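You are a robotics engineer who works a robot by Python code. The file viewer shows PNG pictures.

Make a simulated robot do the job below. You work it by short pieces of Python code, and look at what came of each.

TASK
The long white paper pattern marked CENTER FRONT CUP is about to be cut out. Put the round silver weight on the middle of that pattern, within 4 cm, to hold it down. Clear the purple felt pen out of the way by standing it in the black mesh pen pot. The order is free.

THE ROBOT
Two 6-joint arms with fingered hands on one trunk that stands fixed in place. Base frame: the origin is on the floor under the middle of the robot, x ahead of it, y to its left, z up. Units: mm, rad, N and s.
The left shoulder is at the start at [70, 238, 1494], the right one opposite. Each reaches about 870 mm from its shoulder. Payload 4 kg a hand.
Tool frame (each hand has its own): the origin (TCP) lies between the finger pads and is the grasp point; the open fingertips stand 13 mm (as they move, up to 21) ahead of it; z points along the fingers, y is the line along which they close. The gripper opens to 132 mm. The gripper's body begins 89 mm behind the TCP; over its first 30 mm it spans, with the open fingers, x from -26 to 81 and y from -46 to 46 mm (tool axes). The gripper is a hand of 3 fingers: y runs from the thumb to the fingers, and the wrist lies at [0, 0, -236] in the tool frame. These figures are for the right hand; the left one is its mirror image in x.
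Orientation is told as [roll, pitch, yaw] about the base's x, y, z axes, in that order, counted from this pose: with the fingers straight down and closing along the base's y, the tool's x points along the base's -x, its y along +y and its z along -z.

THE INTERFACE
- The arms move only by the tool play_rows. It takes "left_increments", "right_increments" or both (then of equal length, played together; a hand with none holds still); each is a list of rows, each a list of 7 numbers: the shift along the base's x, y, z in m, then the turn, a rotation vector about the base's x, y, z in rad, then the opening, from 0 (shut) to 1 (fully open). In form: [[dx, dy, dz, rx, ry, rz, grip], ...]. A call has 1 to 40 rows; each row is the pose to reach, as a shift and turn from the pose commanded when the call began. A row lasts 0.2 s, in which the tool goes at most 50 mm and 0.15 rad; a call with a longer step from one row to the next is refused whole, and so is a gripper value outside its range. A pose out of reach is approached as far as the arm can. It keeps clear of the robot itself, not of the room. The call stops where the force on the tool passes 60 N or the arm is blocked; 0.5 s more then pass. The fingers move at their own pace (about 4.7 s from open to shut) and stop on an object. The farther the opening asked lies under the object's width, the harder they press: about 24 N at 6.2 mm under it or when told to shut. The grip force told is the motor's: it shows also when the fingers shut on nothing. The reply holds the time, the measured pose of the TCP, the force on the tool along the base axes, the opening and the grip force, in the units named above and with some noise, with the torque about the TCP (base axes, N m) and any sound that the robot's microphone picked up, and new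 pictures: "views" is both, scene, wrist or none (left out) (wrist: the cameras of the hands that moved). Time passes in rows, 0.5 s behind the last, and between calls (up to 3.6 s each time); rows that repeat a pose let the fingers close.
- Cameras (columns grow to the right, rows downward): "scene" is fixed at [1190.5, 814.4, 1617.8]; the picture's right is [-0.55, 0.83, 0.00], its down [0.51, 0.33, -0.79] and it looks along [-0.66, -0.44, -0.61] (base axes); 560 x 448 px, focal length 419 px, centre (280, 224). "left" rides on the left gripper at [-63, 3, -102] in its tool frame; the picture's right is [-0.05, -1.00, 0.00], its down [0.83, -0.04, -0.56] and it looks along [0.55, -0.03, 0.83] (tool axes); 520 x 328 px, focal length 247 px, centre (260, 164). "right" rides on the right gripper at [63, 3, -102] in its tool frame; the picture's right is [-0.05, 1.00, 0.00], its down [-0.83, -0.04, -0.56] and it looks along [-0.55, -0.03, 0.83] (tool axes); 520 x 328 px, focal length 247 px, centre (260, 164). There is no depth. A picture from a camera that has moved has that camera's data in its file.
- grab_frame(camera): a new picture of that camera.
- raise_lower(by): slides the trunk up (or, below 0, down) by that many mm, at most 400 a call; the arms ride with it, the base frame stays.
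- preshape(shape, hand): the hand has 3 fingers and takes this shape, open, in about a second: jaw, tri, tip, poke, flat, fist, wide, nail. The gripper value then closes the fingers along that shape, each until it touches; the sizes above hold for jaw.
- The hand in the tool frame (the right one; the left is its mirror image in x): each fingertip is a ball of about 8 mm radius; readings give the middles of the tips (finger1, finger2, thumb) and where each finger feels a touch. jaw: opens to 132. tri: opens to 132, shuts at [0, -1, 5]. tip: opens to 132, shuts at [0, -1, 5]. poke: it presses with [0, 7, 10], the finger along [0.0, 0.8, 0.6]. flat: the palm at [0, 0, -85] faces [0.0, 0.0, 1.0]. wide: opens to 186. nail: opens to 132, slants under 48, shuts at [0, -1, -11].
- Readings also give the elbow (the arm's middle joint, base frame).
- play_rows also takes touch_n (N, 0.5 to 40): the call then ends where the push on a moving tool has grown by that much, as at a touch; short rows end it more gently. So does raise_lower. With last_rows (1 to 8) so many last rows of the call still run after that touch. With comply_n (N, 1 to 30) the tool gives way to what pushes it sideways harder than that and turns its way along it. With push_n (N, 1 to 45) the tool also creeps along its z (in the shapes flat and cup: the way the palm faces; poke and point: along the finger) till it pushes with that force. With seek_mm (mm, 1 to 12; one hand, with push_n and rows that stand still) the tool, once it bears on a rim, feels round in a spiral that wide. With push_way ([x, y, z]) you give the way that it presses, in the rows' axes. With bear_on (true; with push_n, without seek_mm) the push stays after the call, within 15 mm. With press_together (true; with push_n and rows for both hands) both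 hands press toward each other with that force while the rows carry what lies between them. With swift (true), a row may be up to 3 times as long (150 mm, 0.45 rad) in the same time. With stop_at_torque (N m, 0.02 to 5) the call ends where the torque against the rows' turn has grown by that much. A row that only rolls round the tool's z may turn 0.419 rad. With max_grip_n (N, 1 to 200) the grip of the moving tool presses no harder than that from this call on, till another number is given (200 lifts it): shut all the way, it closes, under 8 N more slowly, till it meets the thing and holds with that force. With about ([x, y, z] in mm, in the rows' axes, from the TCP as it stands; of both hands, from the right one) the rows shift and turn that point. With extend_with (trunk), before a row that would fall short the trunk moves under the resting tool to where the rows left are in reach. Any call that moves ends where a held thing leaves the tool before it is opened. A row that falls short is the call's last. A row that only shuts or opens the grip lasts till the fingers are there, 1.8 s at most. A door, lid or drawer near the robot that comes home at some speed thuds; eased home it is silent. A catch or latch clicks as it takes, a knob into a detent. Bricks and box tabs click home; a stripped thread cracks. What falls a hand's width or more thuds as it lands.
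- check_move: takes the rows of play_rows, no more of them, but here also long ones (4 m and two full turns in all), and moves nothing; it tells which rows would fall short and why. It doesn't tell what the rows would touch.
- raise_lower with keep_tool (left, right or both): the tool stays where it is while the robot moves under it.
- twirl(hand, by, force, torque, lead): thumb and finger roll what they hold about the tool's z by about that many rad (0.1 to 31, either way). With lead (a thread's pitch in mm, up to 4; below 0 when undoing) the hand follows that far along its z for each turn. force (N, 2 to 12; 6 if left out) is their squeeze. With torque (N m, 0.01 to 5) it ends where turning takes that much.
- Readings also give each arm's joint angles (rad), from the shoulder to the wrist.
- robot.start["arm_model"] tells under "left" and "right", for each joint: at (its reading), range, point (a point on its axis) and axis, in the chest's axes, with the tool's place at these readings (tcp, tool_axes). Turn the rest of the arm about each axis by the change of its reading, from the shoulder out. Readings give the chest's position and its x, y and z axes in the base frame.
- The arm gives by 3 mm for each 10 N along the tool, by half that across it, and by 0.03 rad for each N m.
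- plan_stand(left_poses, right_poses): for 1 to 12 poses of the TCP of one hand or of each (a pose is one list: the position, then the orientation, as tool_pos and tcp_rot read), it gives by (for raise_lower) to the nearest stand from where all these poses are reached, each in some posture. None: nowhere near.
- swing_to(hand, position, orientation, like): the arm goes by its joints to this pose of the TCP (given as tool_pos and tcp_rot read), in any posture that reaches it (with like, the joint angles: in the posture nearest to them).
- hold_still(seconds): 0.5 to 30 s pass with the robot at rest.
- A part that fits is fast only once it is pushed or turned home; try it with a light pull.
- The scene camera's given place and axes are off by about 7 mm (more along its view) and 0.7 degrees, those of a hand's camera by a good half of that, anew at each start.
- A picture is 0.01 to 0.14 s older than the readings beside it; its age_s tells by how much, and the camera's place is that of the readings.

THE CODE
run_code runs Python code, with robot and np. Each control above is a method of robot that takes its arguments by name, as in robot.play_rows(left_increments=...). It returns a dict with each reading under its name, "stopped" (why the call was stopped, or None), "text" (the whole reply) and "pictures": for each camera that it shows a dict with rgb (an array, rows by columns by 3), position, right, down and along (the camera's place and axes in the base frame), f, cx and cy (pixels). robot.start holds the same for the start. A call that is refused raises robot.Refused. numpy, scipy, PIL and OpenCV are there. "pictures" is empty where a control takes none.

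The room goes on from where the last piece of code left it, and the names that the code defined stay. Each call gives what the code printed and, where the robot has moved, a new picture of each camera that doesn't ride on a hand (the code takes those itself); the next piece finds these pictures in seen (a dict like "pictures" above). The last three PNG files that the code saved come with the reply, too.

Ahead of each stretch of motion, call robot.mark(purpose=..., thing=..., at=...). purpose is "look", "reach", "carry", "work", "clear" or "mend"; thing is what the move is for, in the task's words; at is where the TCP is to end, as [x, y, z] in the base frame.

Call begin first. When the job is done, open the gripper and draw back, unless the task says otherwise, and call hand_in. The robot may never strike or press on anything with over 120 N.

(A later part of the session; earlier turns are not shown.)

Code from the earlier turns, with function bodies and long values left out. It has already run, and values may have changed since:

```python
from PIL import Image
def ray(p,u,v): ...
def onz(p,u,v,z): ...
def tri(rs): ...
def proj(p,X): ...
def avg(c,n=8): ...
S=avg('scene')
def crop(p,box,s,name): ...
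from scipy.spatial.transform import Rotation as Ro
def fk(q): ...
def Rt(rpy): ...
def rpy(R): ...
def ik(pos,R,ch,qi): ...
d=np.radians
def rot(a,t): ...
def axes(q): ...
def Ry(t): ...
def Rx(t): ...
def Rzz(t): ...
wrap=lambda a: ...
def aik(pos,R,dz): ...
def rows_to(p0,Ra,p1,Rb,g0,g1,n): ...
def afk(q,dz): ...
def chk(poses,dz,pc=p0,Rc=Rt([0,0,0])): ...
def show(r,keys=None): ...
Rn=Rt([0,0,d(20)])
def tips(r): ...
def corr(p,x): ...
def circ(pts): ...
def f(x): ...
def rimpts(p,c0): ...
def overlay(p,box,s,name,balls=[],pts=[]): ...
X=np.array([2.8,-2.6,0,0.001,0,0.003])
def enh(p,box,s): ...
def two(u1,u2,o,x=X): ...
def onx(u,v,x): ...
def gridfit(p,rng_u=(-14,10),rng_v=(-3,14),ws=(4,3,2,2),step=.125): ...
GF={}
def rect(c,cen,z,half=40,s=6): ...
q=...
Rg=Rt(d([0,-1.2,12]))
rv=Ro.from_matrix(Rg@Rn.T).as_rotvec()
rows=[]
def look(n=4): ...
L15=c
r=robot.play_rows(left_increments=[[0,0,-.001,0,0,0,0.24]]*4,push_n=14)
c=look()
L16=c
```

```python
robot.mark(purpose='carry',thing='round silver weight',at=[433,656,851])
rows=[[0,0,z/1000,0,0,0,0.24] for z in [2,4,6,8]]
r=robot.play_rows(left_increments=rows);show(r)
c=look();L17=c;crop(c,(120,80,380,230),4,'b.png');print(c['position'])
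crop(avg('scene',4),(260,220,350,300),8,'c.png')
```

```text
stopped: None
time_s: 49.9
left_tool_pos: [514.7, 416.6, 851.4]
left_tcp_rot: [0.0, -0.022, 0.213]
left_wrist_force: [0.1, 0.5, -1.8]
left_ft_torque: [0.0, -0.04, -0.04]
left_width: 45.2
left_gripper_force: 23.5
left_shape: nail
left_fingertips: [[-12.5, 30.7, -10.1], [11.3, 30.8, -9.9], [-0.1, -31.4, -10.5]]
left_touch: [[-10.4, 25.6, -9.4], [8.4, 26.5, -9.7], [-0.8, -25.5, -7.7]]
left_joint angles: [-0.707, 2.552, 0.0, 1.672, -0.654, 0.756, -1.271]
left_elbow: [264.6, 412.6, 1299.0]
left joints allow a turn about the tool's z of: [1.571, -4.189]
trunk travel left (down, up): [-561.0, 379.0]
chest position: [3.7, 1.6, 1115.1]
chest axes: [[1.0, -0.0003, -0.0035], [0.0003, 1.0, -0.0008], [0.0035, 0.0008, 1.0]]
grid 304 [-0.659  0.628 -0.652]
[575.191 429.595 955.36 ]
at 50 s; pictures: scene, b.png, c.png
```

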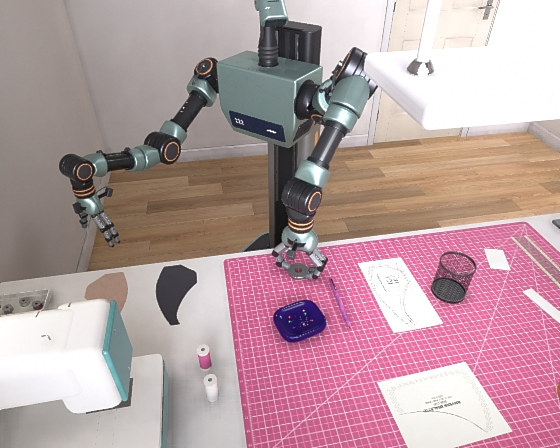

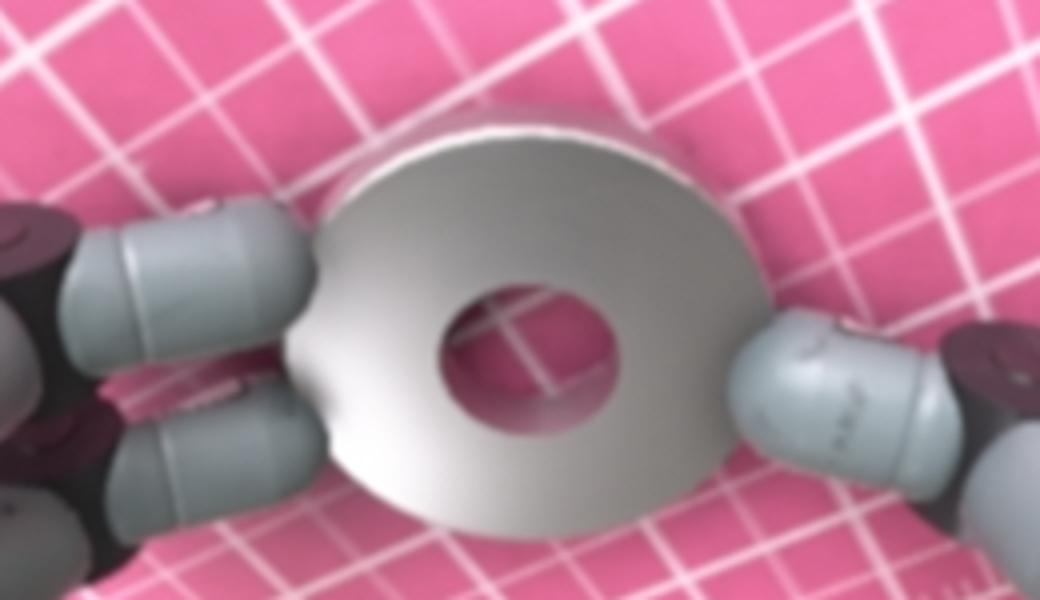

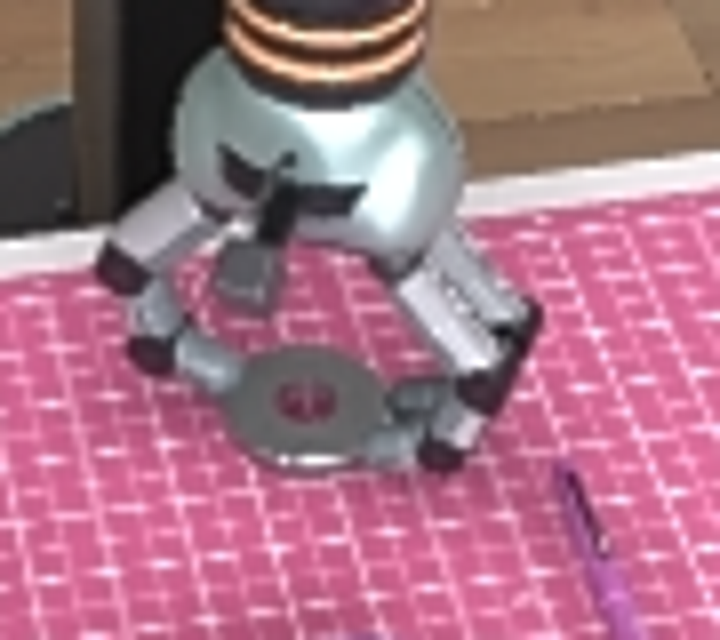

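```python
rows=[[-.0003*i,.0003*i,z/1000,0,0,0,0.24] for i,z in enumerate([2,5,8,11])]
r=robot.play_rows(left_increments=rows);show(r)
c=look();L18=c;crop(c,(120,80,380,230),4,'b.png');print(c['position'])
crop(avg('scene',4),(260,220,350,300),8,'c.png')
```

```text
stopped: None
time_s: 51.0
left_tool_pos: [514.5, 418.2, 864.4]
left_tcp_rot: [-0.002, -0.024, 0.215]
left_wrist_force: [-0.4, 0.2, -1.6]
left_ft_torque: [0.02, 0.02, -0.03]
left_width: 45.2
left_gripper_force: 23.9
left_shape: nail
left_fingertips: [[-12.5, 30.7, -10.1], [11.3, 30.8, -9.9], [-0.1, -31.4, -10.5]]
left_touch: [[-11.4, 26.1, -9.2], [9.1, 26.9, -8.3], [-1.2, -25.3, -8.6]]
left_joint angles: [-0.677, 2.543, 0.0, 1.674, -0.66, 0.782, -1.271]
left_elbow: [259.1, 419.7, 1303.8]
left joints allow a turn about the tool's z of: [1.745, -4.189]
trunk travel left (down, up): [-561.0, 379.0]
chest position: [3.4, 1.6, 1115.3]
chest axes: [[1.0, 0.0, -0.0034], [0.0, 1.0, -0.0008], [0.0034, 0.0008, 1.0]]
grid 332 [-0.793  0.606 -0.163]
[573.861 432.074 966.255]
at 51 s; pictures: scene, b.png, c.png
```

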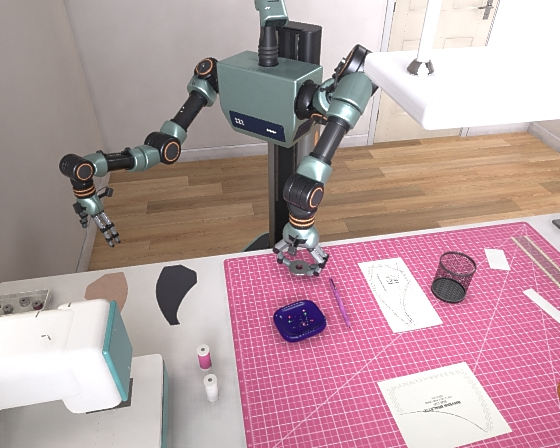

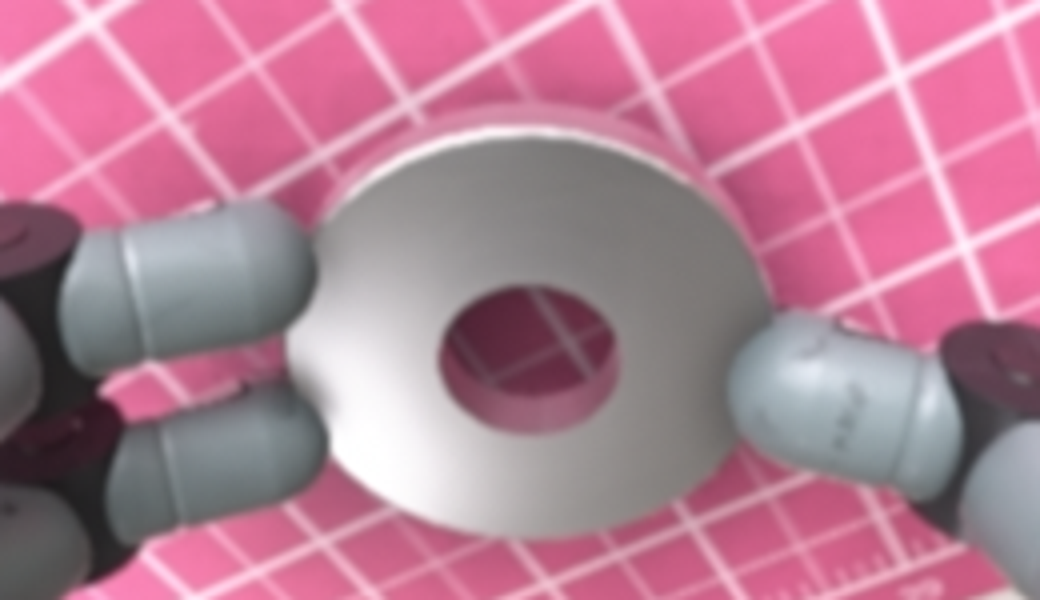

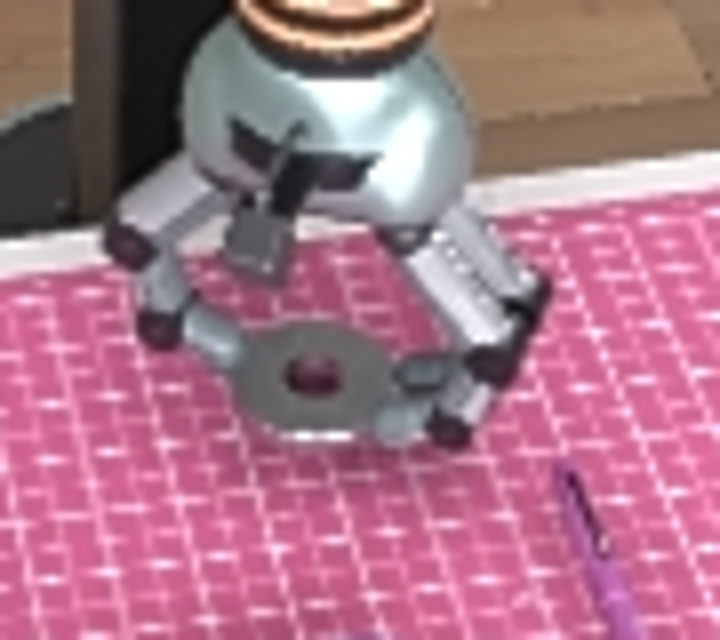

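```python
S0=dict(S);S0['position']=S['position']+np.array([7.5,-3,-1.])
SG,k,e=gridfit(S0,(-24,8),(-3,22),ws=(4,4,3,3,3));print(k,e,SG['position']-S['position'])
cs=np.array([onz(SG,*q,854) for q in [(358,263.25),(400.5,257.25),(443,323.25),(394,332.75)]]);print(cs,cs.mean(0))
print(onz(GF['L0'],1131/5,226/5,854),onz(GF['L0'],861/5,516/5,854))
rimL=np.array([(0,205),(100,255),(190,335),(240,430),(235,510),(195,555),(120,568),(40,548)])/5
rimS=np.array([(760,203),(775,177),(810,167),(860,175),(895,203),(905,230),(890,253),(850,263),(800,253),(770,230)])/4+[250,210]
for z in [944,948,952,956]:
    print(z,circ(np.array([onz(GF['L0'],*u,z) for u in rimL])),circ(np.array([onz(SG,*u,z) for u in rimS])))
botL=np.array([(143,230),(170,175),(240,152),(330,172),(420,245),(468,350),(445,425),(370,460)])/5
print('bottom',circ(np.array([onz(GF['L0'],*u,858) for u in botL])))
print('knuckle',onx(25,187,-22))
a=onz(SG,265+65.2,250+27.6,859);b=onz(SG,265+84.7,250+77.8,859);print(a,b)
```

```text
4422 0.23008477269755445 [ 4.701 -9.209  5.052]
[[396.159 531.267 854.   ]
 [310.444 617.309 854.   ]
 [471.221 779.472 854.   ]
 [558.889 695.551 854.   ]] [434.179 655.9   854.   ]
[397.527 530.92  854.   ] [311.209 617.683 854.   ]
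944 (array([365.199, 765.399]), np.float64(81.77044182941906)) (array([359.418, 759.812]), np.float64(83.3811292126159))
948 (array([366.415, 761.514]), np.float64(80.62105863550094)) (array([364.342, 760.079]), np.float64(82.8898227395364))
952 (array([367.631, 757.63 ]), np.float64(79.47167544155793)) (array([369.267, 760.346]), np.float64(82.39851626647753))
956 (array([368.846, 753.745]), np.float64(78.32229224763651)) (array([374.192, 760.614]), np.float64(81.90720979344536))
bottom (array([365.344, 762.116]), np.float64(82.53165314468419))
knuckle [-22.     58.186 -52.909]
[489.415 496.724 859.   ] [605.337 607.935 859.   ]
at 51 s; pictures: none, as the robot has not moved
```

```python
def bez(Pts,t):
    Pts=[np.array(p,float) for p in Pts]
    while len(Pts)>1: Pts=[a*(1-t)+b*t for a,b in zip(Pts,Pts[1:])]
    return Pts[0]
pc=np.array([513.7,418.8,863.]);Rc=Rg
Rp=Rt(d([0,-1.2,-12]));rv=Ro.from_matrix(Rp@Rc.T).as_rotvec()
rows=[];n=14
for i in range(1,n+1):
    t=i/n;s=t*t*(3-2*t)
    p=bez([pc,[465,445,890],[436,580,880],[434.3,656,859]],s)
    rows.append([*((p-pc)/1000),*(rv*s),0.24])
t=robot.check_move(left_increments=rows)['text'];print(t)
if t.startswith('every'):
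    robot.mark(purpose='carry',thing='round silver weight',at=[434,656,851])
    r=robot.play_rows(left_increments=rows);show(r)
    c=look();L19=c;crop(c,(0,0,520,328),2,'a.png')
    if r['stopped'] is None and r['left_width']>42:
        r=robot.play_rows(left_increments=[[0,0,-z/1000,0,0,0,0.24] for z in [3,5.5,7,8.5,10,11.5,13]],touch_n=2.5);show(r)
        c=look();L20=c;crop(c,(0,0,520,328),2,'b.png')
```

```text
every row is in reach
left fingertips at the last pose, as now bent (base frame): [[452.0, 683.0, 870.0], [429.0, 688.0, 869.0], [428.0, 625.0, 871.0]]
stopped: None
time_s: 54.8
left_tool_pos: [434.2, 656.3, 859.9]
left_tcp_rot: [0.002, -0.023, -0.208]
left_wrist_force: [-0.3, 0.7, -1.9]
left_ft_torque: [0.02, 0.01, 0.02]
left_width: 45.2
left_gripper_force: 23.9
left_shape: nail
left_fingertips: [[-12.5, 30.7, -10.1], [11.3, 30.8, -9.9], [-0.1, -31.4, -10.5]]
left_touch: [[-11.0, 26.7, -9.1], [8.9, 27.6, -9.1], [-1.1, -25.1, -7.9]]
left_joint angles: [-0.485, 1.92, 0.0, 1.269, -1.086, 1.182, -2.084]
left_elbow: [148.6, 539.8, 1197.3]
left joints allow a turn about the tool's z of: [0.873, -5.061]
trunk travel left (down, up): [-561.0, 379.0]
chest position: [2.3, 2.1, 1115.1]
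chest axes: [[1.0, 0.0, -0.003], [0.0, 1.0, -0.0015], [0.003, 0.0015, 1.0]]
grid 321 [1.874 0.499 0.558]
stopped: stopped in row 6 (left hand): the force on the tool changed by as much as was asked; the commanded pose now lies on the row's line, as far along as the tool got
time_s: 56.6
left_tool_pos: [433.7, 654.5, 853.4]
left_tcp_rot: [0.002, -0.023, -0.208]
left_wrist_force: [-0.3, 0.4, 0.3]
left_ft_torque: [-0.01, 0.01, 0.03]
left_width: 42.7
left_gripper_force: 24.0
left_shape: nail
left_fingertips: [[-11.7, 31.6, -11.6], [12.0, 31.3, -10.9], [-0.1, -31.4, -10.5]]
left_touch: [[-10.8, 26.6, -10.3], [8.7, 26.4, -9.7], [-1.2, -25.5, -8.6]]
left_joint angles: [-0.515, 1.925, 0.0, 1.265, -1.07, 1.159, -2.091]
left_elbow: [151.5, 537.3, 1195.7]
left joints allow a turn about the tool's z of: [0.873, -5.061]
trunk travel left (down, up): [-561.0, 379.0]
chest position: [2.2, 1.9, 1115.1]
chest axes: [[1.0, 0.0, -0.0029], [0.0, 1.0, -0.0014], [0.0029, 0.0014, 1.0]]
stopped in row 6 (left hand): the force on the tool changed by as much as was asked; the commanded pose now lies on the row's line, as far along as the tool got
grid 261 [1.541 1.211 0.418]
at 57 s; pictures: scene, a.png, b.png
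```

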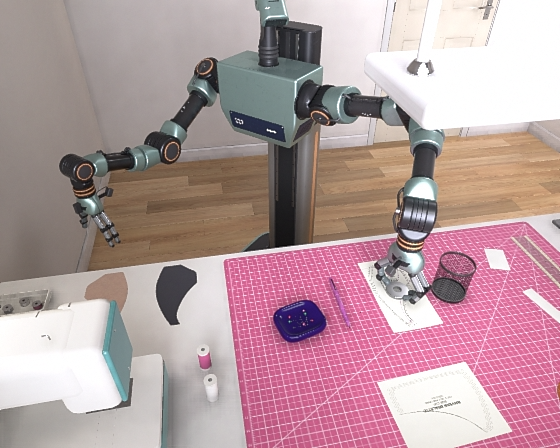

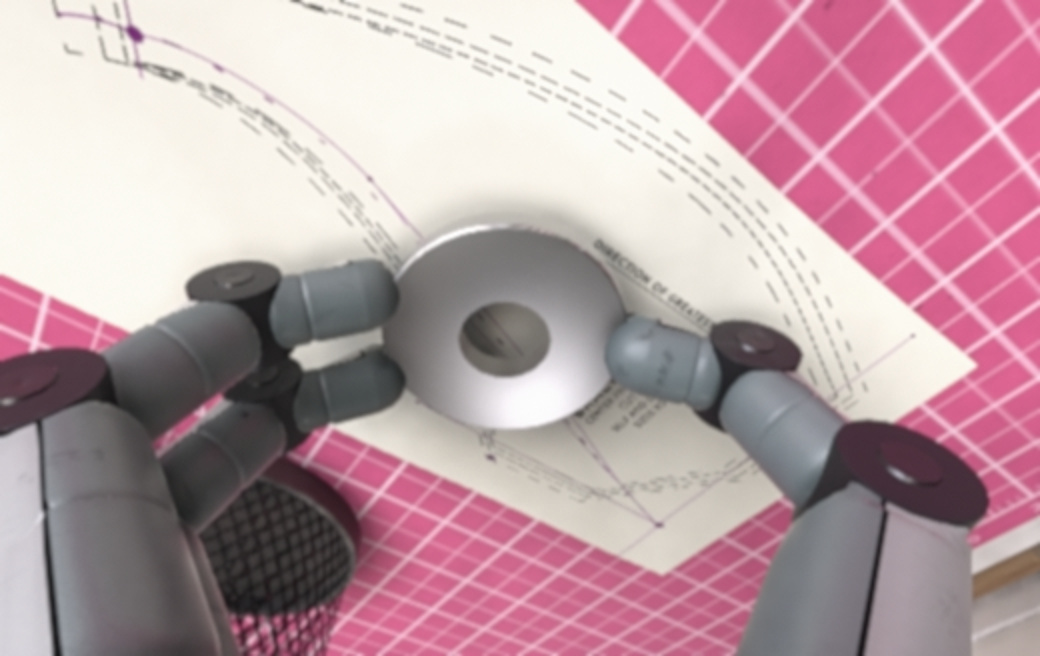

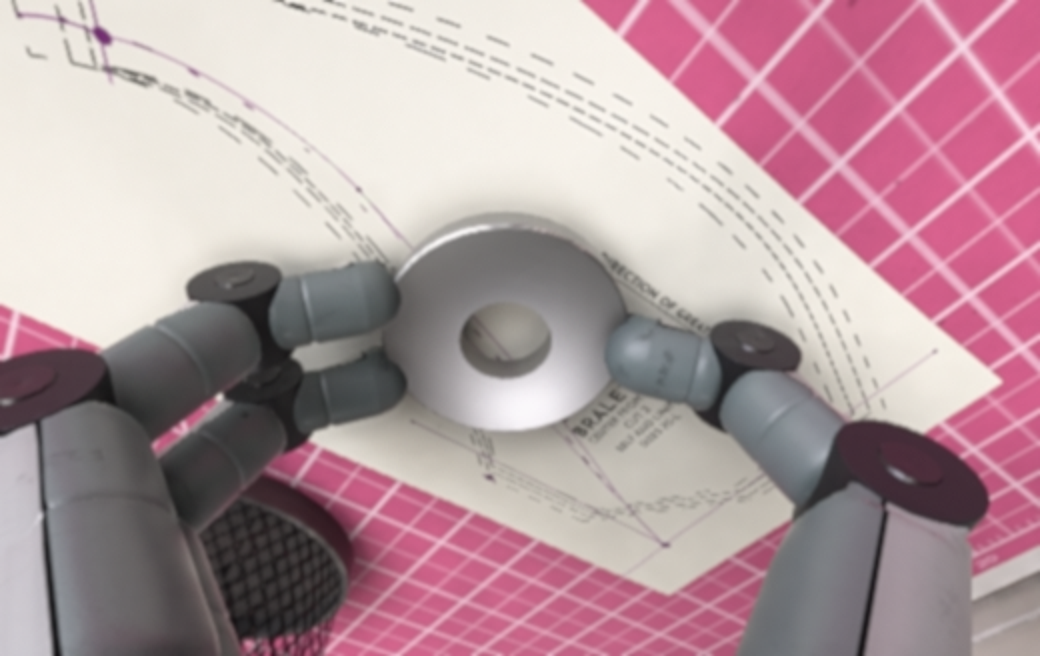

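```python
cap=np.array([490.9,500.5,859]);tip=np.array([605.3,607.9,859]);e=(tip-cap)/np.linalg.norm(tip-cap);nn=np.array([-e[1],e[0],0]);print(np.degrees(np.arctan2(e[1],e[0])))
for z in [862,875]:
    print(z,[((q:=onz(SG,265+u/10,250+v/10,z)-cap)@e).round().item().__str__()+','+str((q@nn).round()) for u,v in [(430,500),(490,525),(550,605),(605,690),(612,750),(560,805)]])
print('joint',onx(143.3,140,-20),onx(275+82,145+27,-9.5))
pc=np.array([434.2,655.5,853.]);Rc=Rp
gp=cap+113*e;Rpen=Rt([0,0,np.arctan2(e[1],e[0])]);rv=Ro.from_matrix(Rpen@Rc.T).as_rotvec()
rel=[[0,0,0,0,0,0,0.37],[0,0,.001,0,0,0,0.37],[0,0,.006,0,0,0,0.375],[0,0,.016,0,0,0,0.375]]
p1=pc+[0,0,16];p2=np.array([gp[0],gp[1],888.])
rows=[];n=10
for i in range(1,n+1):
    t=i/n;s=t*t*(3-2*t)
    p=bez([p1,p1+[15,-25,40],[540,585,915],p2],s)
    s2=max(0,(t-.2)/.8);s2=s2*s2*(3-2*s2)*.5+s2*.5
    rows.append([*((p-p1)/1000),*(rv*s2),0.375 if i<2 else 0.17])
print(np.diff(np.array(rows)[:,5]).max())
print(robot.check_move(left_increments=rel+[[q[0],q[1],q[2]+.016,*q[3:]] for q in rows]+[[*((p2-pc-[0,0,42])/1000),*rv,.17]])['text'])
print(aik([gp[0],gp[1],849],Rpen,-380)[(1,0)])
```

```text
43.19234726539919
862 ['63.0,-75.0', '73.0,-63.0', '99.0,-55.0', '126.0,-48.0', '143.0,-51.0', '156.0,-66.0']
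875 ['74.0,-78.0', '84.0,-66.0', '110.0,-58.0', '136.0,-52.0', '153.0,-55.0', '165.0,-70.0']
joint [-20.     40.902 -22.59 ] [ -9.5   -40.031 -22.268]
0.1486267492045612
every row is in reach
left fingertips at the last pose, as now bent (base frame): [[561.0, 608.0, 856.0], [543.0, 592.0, 856.0], [595.0, 555.0, 856.0]]
(array([-1.141,  2.49 ,  0.   ,  0.805, -0.283,  1.13 , -1.3  ]), np.float64(0.010536536898255289), array([ 313.529,  432.212, 1193.739]))
at 57 s; pictures: scene
```

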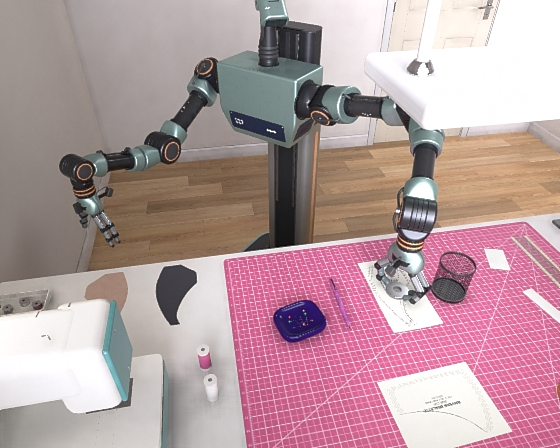

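```python
gp=cap+119*e;p2=np.array([gp[0],gp[1],928.])
rows=[];n=11
for i in range(1,n+1):
    t=i/n;s=t*t*(3-2*t)
    p=bez([p1,p1+[15,-25,45],[540,588,935],p2],s)
    s2=max(0,(t-.2)/.8);s2=s2*s2*(3-2*s2)*.5+s2*.5
    rows.append([*((p-p1)/1000),*(rv*s2),0.375 if i<2 else 0.14])
t=robot.check_move(left_increments=rel+[[q[0],q[1],q[2]+.016,*q[3:]] for q in rows])['text'];print(t)
if t.startswith('every'):
    robot.mark(purpose='clear',thing='round silver weight',at=p1.tolist())
    r=robot.play_rows(left_increments=rel);show(r)
    robot.mark(purpose='reach',thing='purple felt pen',at=[float(gp[0]),float(gp[1]),851])
    r=robot.play_rows(left_increments=rows);show(r)
    c=look();L21=c;crop(c,(0,0,520,328),2.5,'a.png')
```

```text
every row is in reach
left fingertips at the last pose, as now bent (base frame): [[565.0, 612.0, 938.0], [548.0, 596.0, 938.0], [599.0, 559.0, 938.0]]
stopped: None
time_s: 58.0
left_tool_pos: [433.1, 653.4, 868.1]
left_tcp_rot: [0.002, -0.024, -0.208]
left_wrist_force: [0.2, 0.8, 0.7]
left_ft_torque: [0.01, 0.0, 0.01]
left_width: 50.0
left_gripper_force: 0.1
left_shape: nail
left_fingertips: [[-12.1, 32.9, -9.5], [11.5, 32.4, -9.1], [-0.4, -33.8, -11.1]]
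left_joint angles: [-0.445, 1.908, 0.0, 1.278, -1.112, 1.213, -2.072]
left_elbow: [143.9, 543.5, 1200.0]
left joints allow a turn about the tool's z of: [0.873, -5.061]
trunk travel left (down, up): [-561.0, 379.0]
chest position: [2.1, 1.7, 1115.1]
chest axes: [[1.0, 0.0, -0.0028], [0.0, 1.0, -0.0011], [0.0028, 0.0011, 1.0]]
stopped: None
time_s: 60.7
left_tool_pos: [577.2, 580.5, 927.3]
left_tcp_rot: [-0.001, 0.001, 0.757]
left_wrist_force: [0.4, -0.7, -0.4]
left_ft_torque: [0.02, -0.02, -0.01]
left_width: 18.4
left_gripper_force: 0.0
left_shape: nail
left_fingertips: [[-12.5, 16.8, -10.5], [12.2, 17.1, -10.6], [-0.5, -19.0, -11.8]]
left_joint angles: [-0.993, 2.491, 0.0, 0.785, -0.349, 1.279, -1.276]
left_elbow: [299.7, 433.0, 1230.8]
left joints allow a turn about the tool's z of: [1.571, -4.189]
trunk travel left (down, up): [-561.0, 379.0]
chest position: [3.6, 2.1, 1114.0]
chest axes: [[1.0, -0.0001, -0.0032], [0.0001, 1.0, -0.001], [0.0032, 0.001, 1.0]]
grid 882 [ 0.584 -1.195  0.077]
at 61 s; pictures: scene, a.png
```

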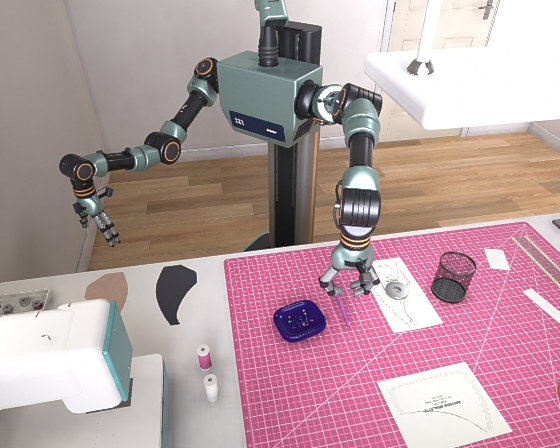

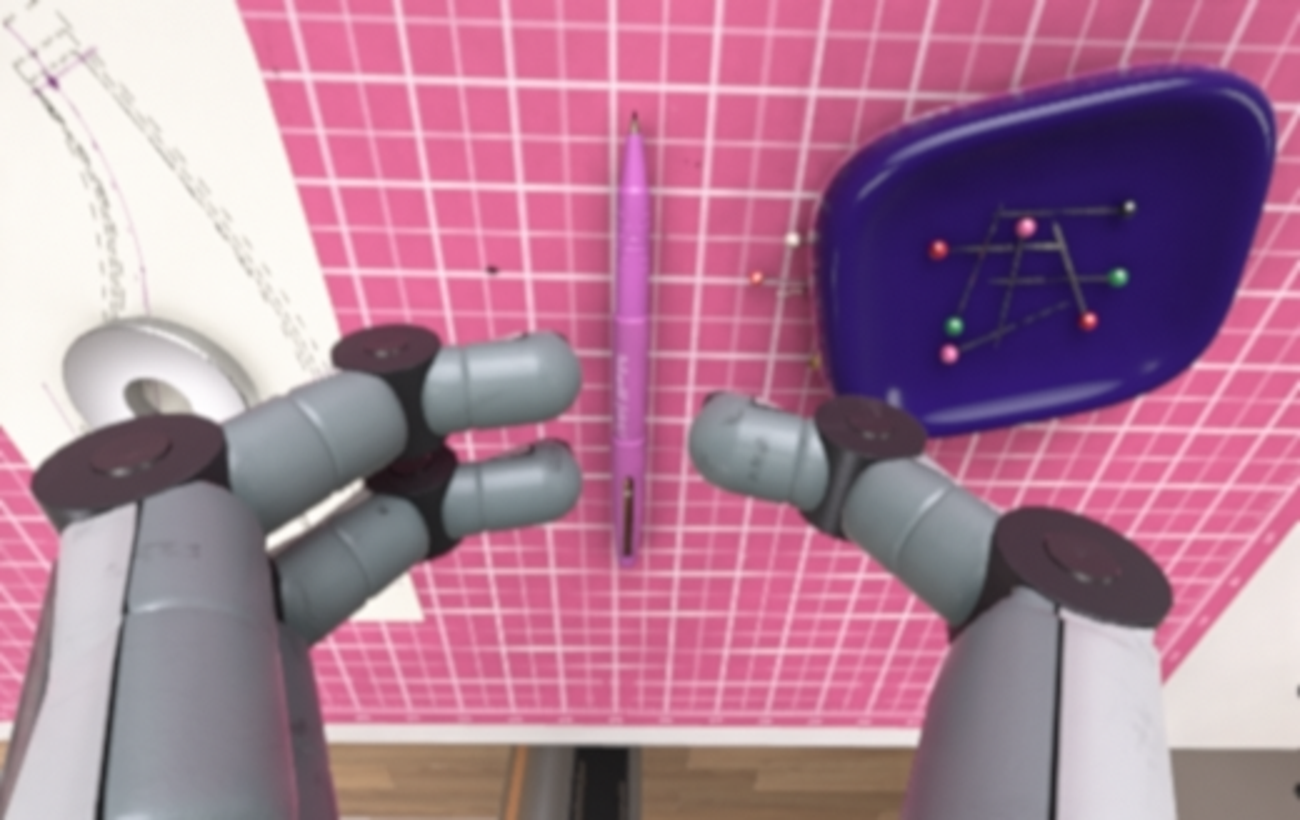

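```python
def sn(q): q=q-cap;return np.array([q@e,q@nn]).round(1)
for nme,u,v,z in [('tip',635,112,858.5),('cone L',619,190,858.5),('cone R',648,190,858.5),('L',615,270,859),('R',649,270,859),('band L',614,320,859),('band R',647,320,859),('capend',627,568,859),('pin',756,277,856),('pin2',793,240,856),('dish',817,250,866),('dish',817,250,876),('dish',820,330,870)]:
    print(nme,sn(onz(c,u/2.5,v/2.5,z)))
tcp_true=np.array(r['left_tool_pos'])+np.array([.58,-1.2,.08]);print('tcp',sn(tcp_true))
print('pin green',tri([ray(c,955/2.5,326/2.5),ray(SG,265+40.3,250+63.7)]))
for z in [864,868,872,876]:
    print(z,[sn(onz(c,u/2.5,v/2.5,z)) for u,v in [(830,185),(817,250),(820,330),(835,395)]],[sn(onz(SG,265+u/10,250+v/10,z)) for u,v in [(550,605),(605,690),(612,750)]])
crop(c,(220,30,360,240),5,'a.png')
```

```text
tip [158.9   0.2]
cone L [139.7   3.8]
cone R [140.  -4.]
L [117.5   4.4]
R [117.9  -5.3]
band L [101.8   4.4]
band R [102.3  -5.5]
capend [-5.5 -2.6]
pin [116.1 -37. ]
pin2 [127.6 -45.9]
dish [128.3 -50.3]
dish [131.6 -47.3]
dish [106.5 -54.6]
tcp [117.3  -2. ]
pin green (array([634.263, 508.28 , 870.454]), [np.float64(0.09723133162174352), np.float64(0.09723133162159976)])
864 [array([144.9, -50.9]), array([127.7, -50.9]), array([103.7, -56.6]), array([ 81.4, -65.9])] [array([101.1, -55.1]), array([127.5, -48.8]), array([144.3, -51.6])]
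868 [array([145.8, -49.6]), array([129. , -49.7]), array([105.6, -55.2]), array([ 83.9, -64.3])] [array([104.4, -56.2]), array([130.6, -49.9]), array([147.4, -52.7])]
872 [array([146.7, -48.4]), array([130.3, -48.5]), array([107.5, -53.9]), array([ 86.3, -62.8])] [array([107.7, -57.3]), array([133.8, -51.1]), array([150.4, -53.8])]
876 [array([147.6, -47.2]), array([131.6, -47.3]), array([109.4, -52.6]), array([ 88.7, -61.2])] [array([110.9, -58.4]), array([136.9, -52.2]), array([153.5, -54.9])]
at 61 s; pictures: a.png
```

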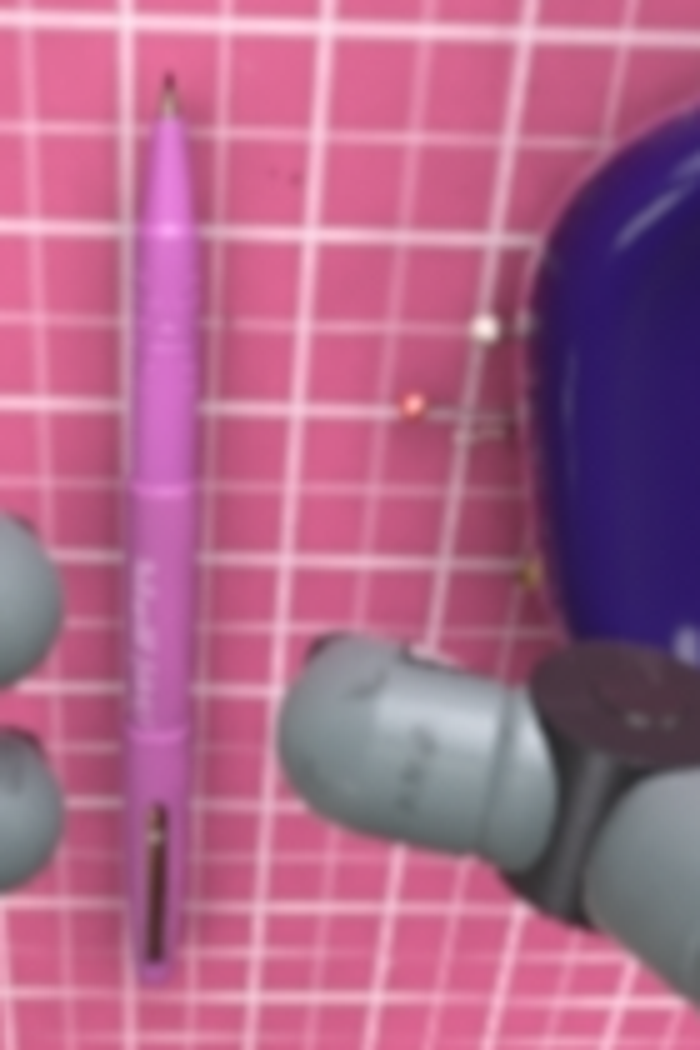

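```python
r=robot.raise_lower(by=-45);show(r)
p=avg('left',4);c0=corr(p,X);c,k,_=gridfit(c0,(-14,8),(-3,14))
tcp_true2=tcp_true+c['position']-L21['position'];print('tcp',sn(tcp_true2),tcp_true2)
sh=cap+117.5*e+0.3*nn-tcp_true2;sh[2]=0;print(sh)
H=tcp_true2[2]-851
zs=[5,10,15,20,H-6,H-3,H-1,H+.5,H+2,H+3.5,H+5]
rows=[[sh[0]/1000*min(1,i/3),sh[1]/1000*min(1,i/3),-z/1000,0,0,0.012*min(1,i/3),0.14] for i,z in enumerate(zs,1)]
if r['stopped'] is None and np.linalg.norm(sh)<6:
    r=robot.play_rows(left_increments=rows,touch_n=3);show(r)
    c=look();L22=c;crop(c,(100,30,420,270),4,'a.png')
```

```text
stopped: None
time_s: 61.8
left_tool_pos: [577.0, 579.4, 883.8]
left_tcp_rot: [-0.002, 0.001, 0.755]
left_wrist_force: [1.0, -0.3, -0.2]
left_ft_torque: [-0.02, 0.0, -0.03]
left_width: 18.4
left_gripper_force: 0.0
left_shape: nail
left_fingertips: [[-12.5, 16.8, -10.5], [12.2, 17.1, -10.6], [-0.5, -19.0, -11.8]]
left_joint angles: [-0.997, 2.491, 0.0, 0.78, -0.347, 1.281, -1.281]
left_elbow: [300.4, 430.1, 1184.6]
trunk travel left (down, up): [-516.0, 424.0]
chest position: [3.1, 0.6, 1071.6]
chest axes: [[1.0, 0.0, -0.0032], [0.0, 1.0, -0.0009], [0.0032, 0.0009, 1.0]]
tcp [118.3  -2.2] [578.661 579.931 883.382]
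[-2.302  1.21   0.   ]
stopped: stopped in row 10 (left hand): the force on the tool changed by as much as was asked; the commanded pose now lies on the row's line, as far along as the tool got
time_s: 64.5
left_tool_pos: [573.7, 581.7, 849.8]
left_tcp_rot: [-0.002, 0.001, 0.763]
left_wrist_force: [0.5, 0.1, 1.8]
left_ft_torque: [0.01, 0.02, -0.01]
left_width: 18.7
left_gripper_force: 0.0
left_shape: nail
left_fingertips: [[-12.5, 16.8, -10.5], [12.2, 17.1, -10.6], [0.1, -17.7, -11.8]]
left_touch: [-, -, [-0.2, -17.7, -3.1]]
left_joint angles: [-1.038, 2.478, 0.0, 0.815, -0.337, 1.208, -1.274]
left_elbow: [301.9, 434.4, 1173.6]
left joints allow a turn about the tool's z of: [1.745, -4.189]
trunk travel left (down, up): [-517.0, 423.0]
chest position: [3.3, 0.5, 1071.6]
chest axes: [[1.0, 0.0, -0.0034], [0.0, 1.0, -0.0008], [0.0034, 0.0008, 1.0]]
stopped in row 10 (left hand): the force on the tool changed by as much as was asked; the commanded pose now lies on the row's line, as far along as the tool got
grid 581 [ 0.941 -0.84   1.237]
at 64 s; pictures: scene, a.png
```

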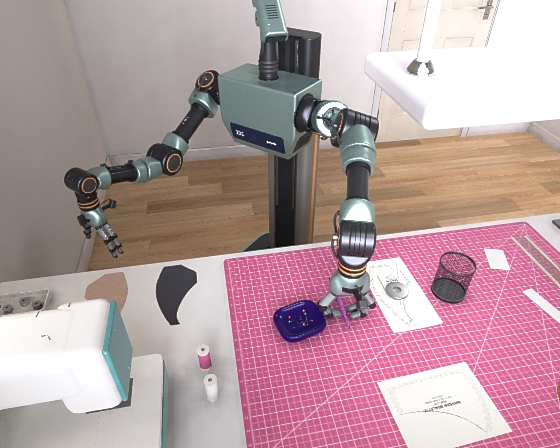

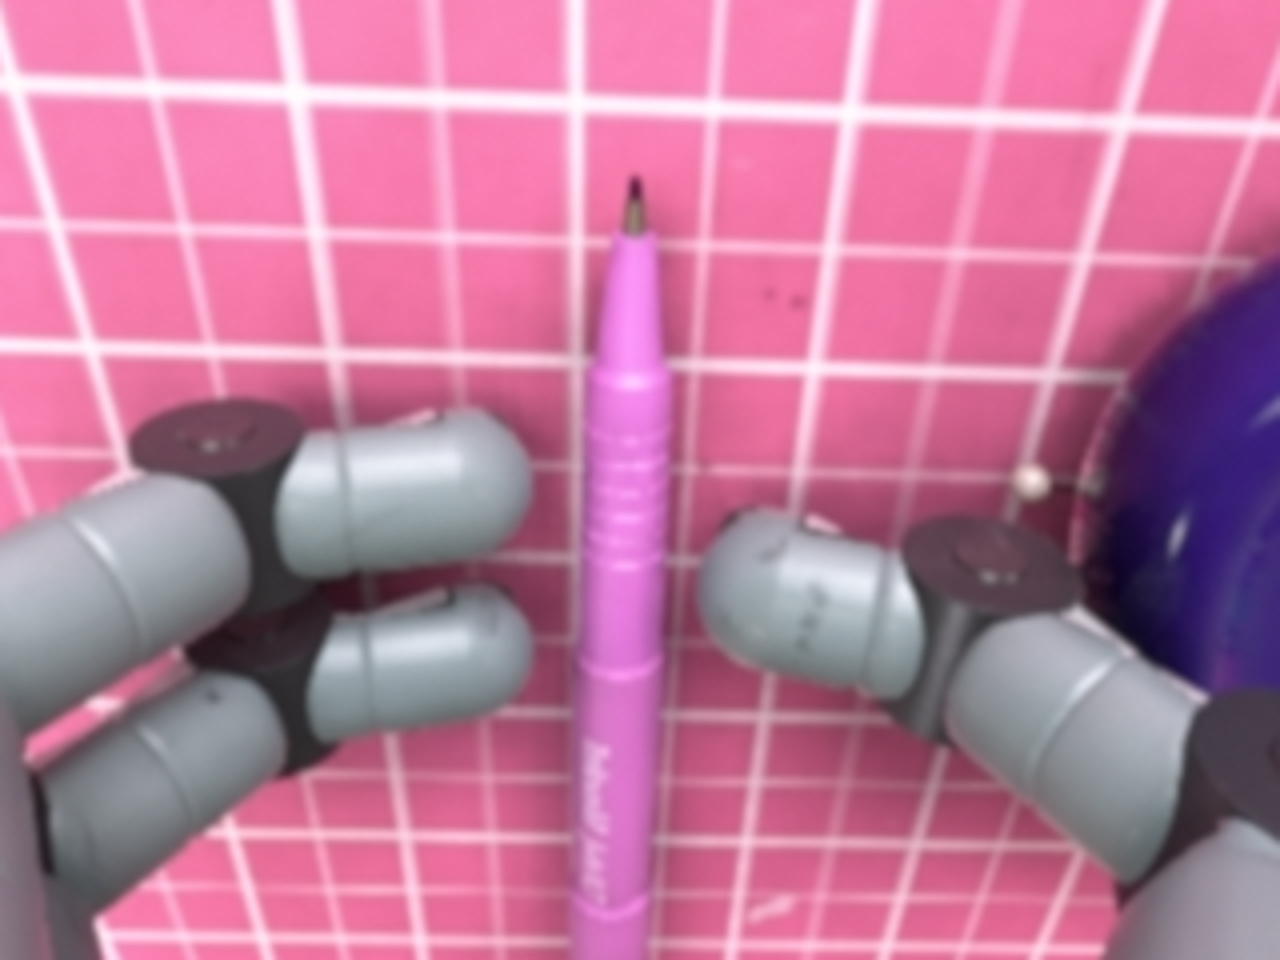

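```python
r=robot.play_rows(left_increments=[[0,0,-.0015,0,0,0,0.14]]+[[0,0,-.0015,0,0,0,0]]*3,push_n=6,max_grip_n=10);show(r)
c=look();L23=c;crop(c,(100,30,420,328),3.5,'a.png');print(c['position']-L22['position'])
```

```text
stopped: None
time_s: 66.3
left_tool_pos: [572.7, 581.4, 848.9]
left_tcp_rot: [0.0, 0.001, 0.763]
left_wrist_force: [-2.1, 0.2, 5.0]
left_mean force: [-1.49, 0.32, 5.36]
left_ft_torque: [0.04, 0.03, 0.0]
left_width: 6.3
left_gripper_force: 9.9
left_shape: nail
left_fingertips: [[-12.2, 10.1, -12.1], [12.0, 8.9, -11.7], [-0.1, -12.1, -13.7]]
left_touch: [[-11.7, 5.8, -7.7], [10.3, 7.1, -6.5], [-0.2, -4.7, -11.1]]
left_joint angles: [-1.045, 2.48, 0.0, 0.81, -0.335, 1.21, -1.278]
left_elbow: [303.5, 433.8, 1172.3]
left joints allow a turn about the tool's z of: [1.745, -4.189]
trunk travel left (down, up): [-517.0, 423.0]
chest position: [2.1, 0.2, 1070.9]
chest axes: [[1.0, 0.0001, -0.0026], [-0.0001, 1.0, -0.0005], [0.0026, 0.0005, 1.0]]
grid 543 [ 0.903 -0.368 -0.158]
[-0.539  0.277 -0.699]
at 66 s; pictures: scene, a.png
```

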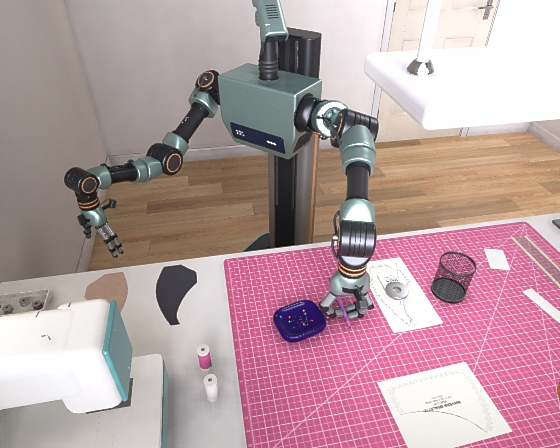

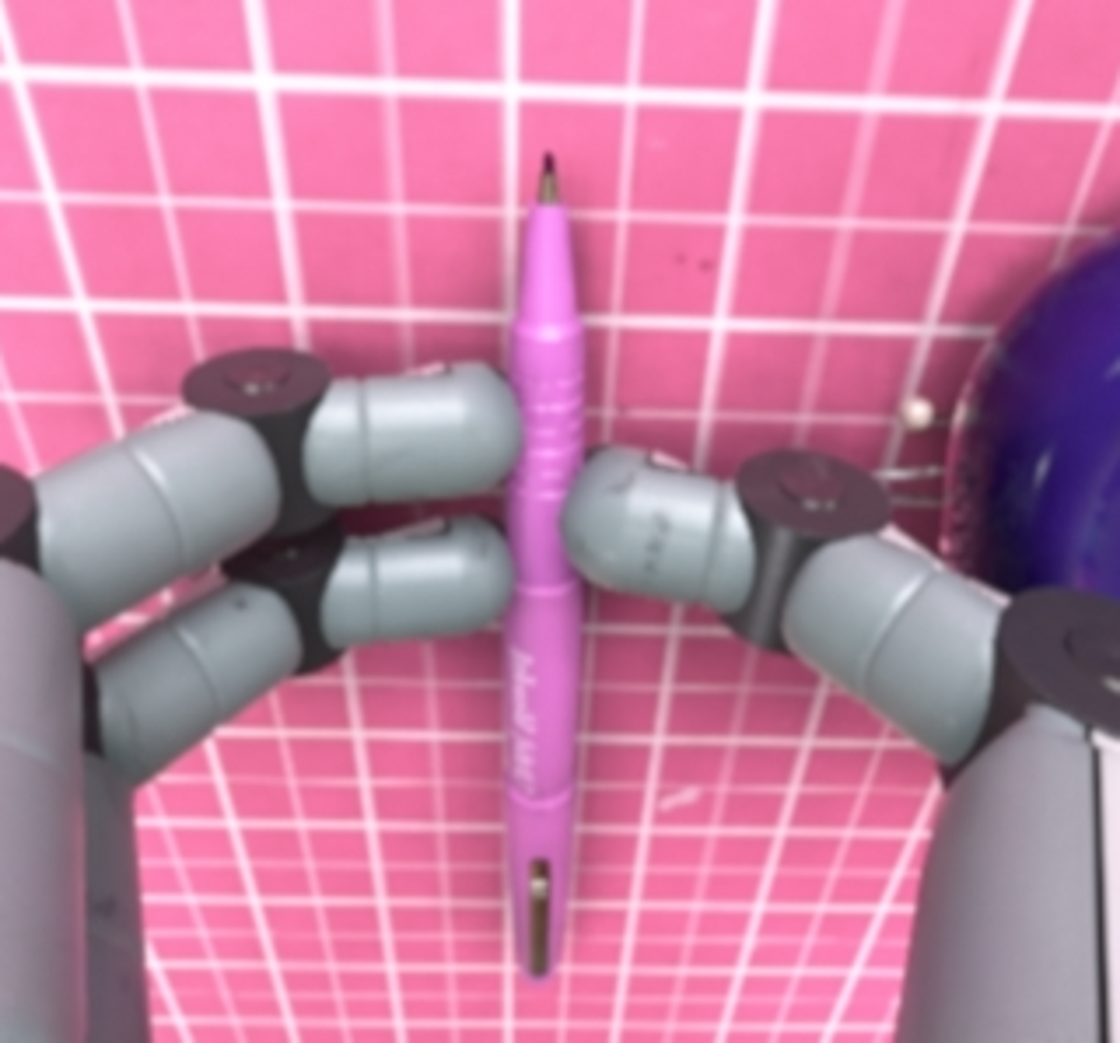

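```python
robot.mark(purpose='carry',thing='purple felt pen',at=[360,775,975])
r=robot.play_rows(left_increments=[[0,0,z/1000,0,0,0,0] for z in [2,5,9,14,19]]);show(r)
c=look();L24=c;crop(c,(100,30,420,328),3.5,'a.png');print(c['position']-L23['position'])
crop(avg('scene',4),(295,250,385,340),10,'b.png')
```

```text
stopped: None
time_s: 67.9
left_tool_pos: [574.0, 581.9, 864.2]
left_tcp_rot: [-0.002, 0.001, 0.763]
left_wrist_force: [-0.9, -0.1, -0.3]
left_ft_torque: [0.01, 0.01, -0.02]
left_width: 5.3
left_gripper_force: 9.7
left_shape: nail
left_fingertips: [[-11.4, 9.6, -11.5], [11.6, 10.6, -11.0], [0.0, -10.3, -13.0]]
left_touch: [[-11.5, 3.8, -9.1], [10.2, 3.7, -9.0], [0.2, -4.5, -10.9]]
left_joint angles: [-1.016, 2.482, 0.0, 0.803, -0.346, 1.241, -1.274]
left_elbow: [299.6, 435.5, 1179.9]
left joints allow a turn about the tool's z of: [1.745, -4.189]
trunk travel left (down, up): [-517.0, 423.0]
chest position: [2.9, 1.3, 1071.7]
chest axes: [[1.0, 0.0, -0.0035], [0.0, 1.0, -0.0011], [0.0035, 0.0011, 1.0]]
grid 683 [ 0.022 -1.258 -1.637]
[-0.08   0.806 15.122]
at 68 s; pictures: scene, a.png, b.png
```

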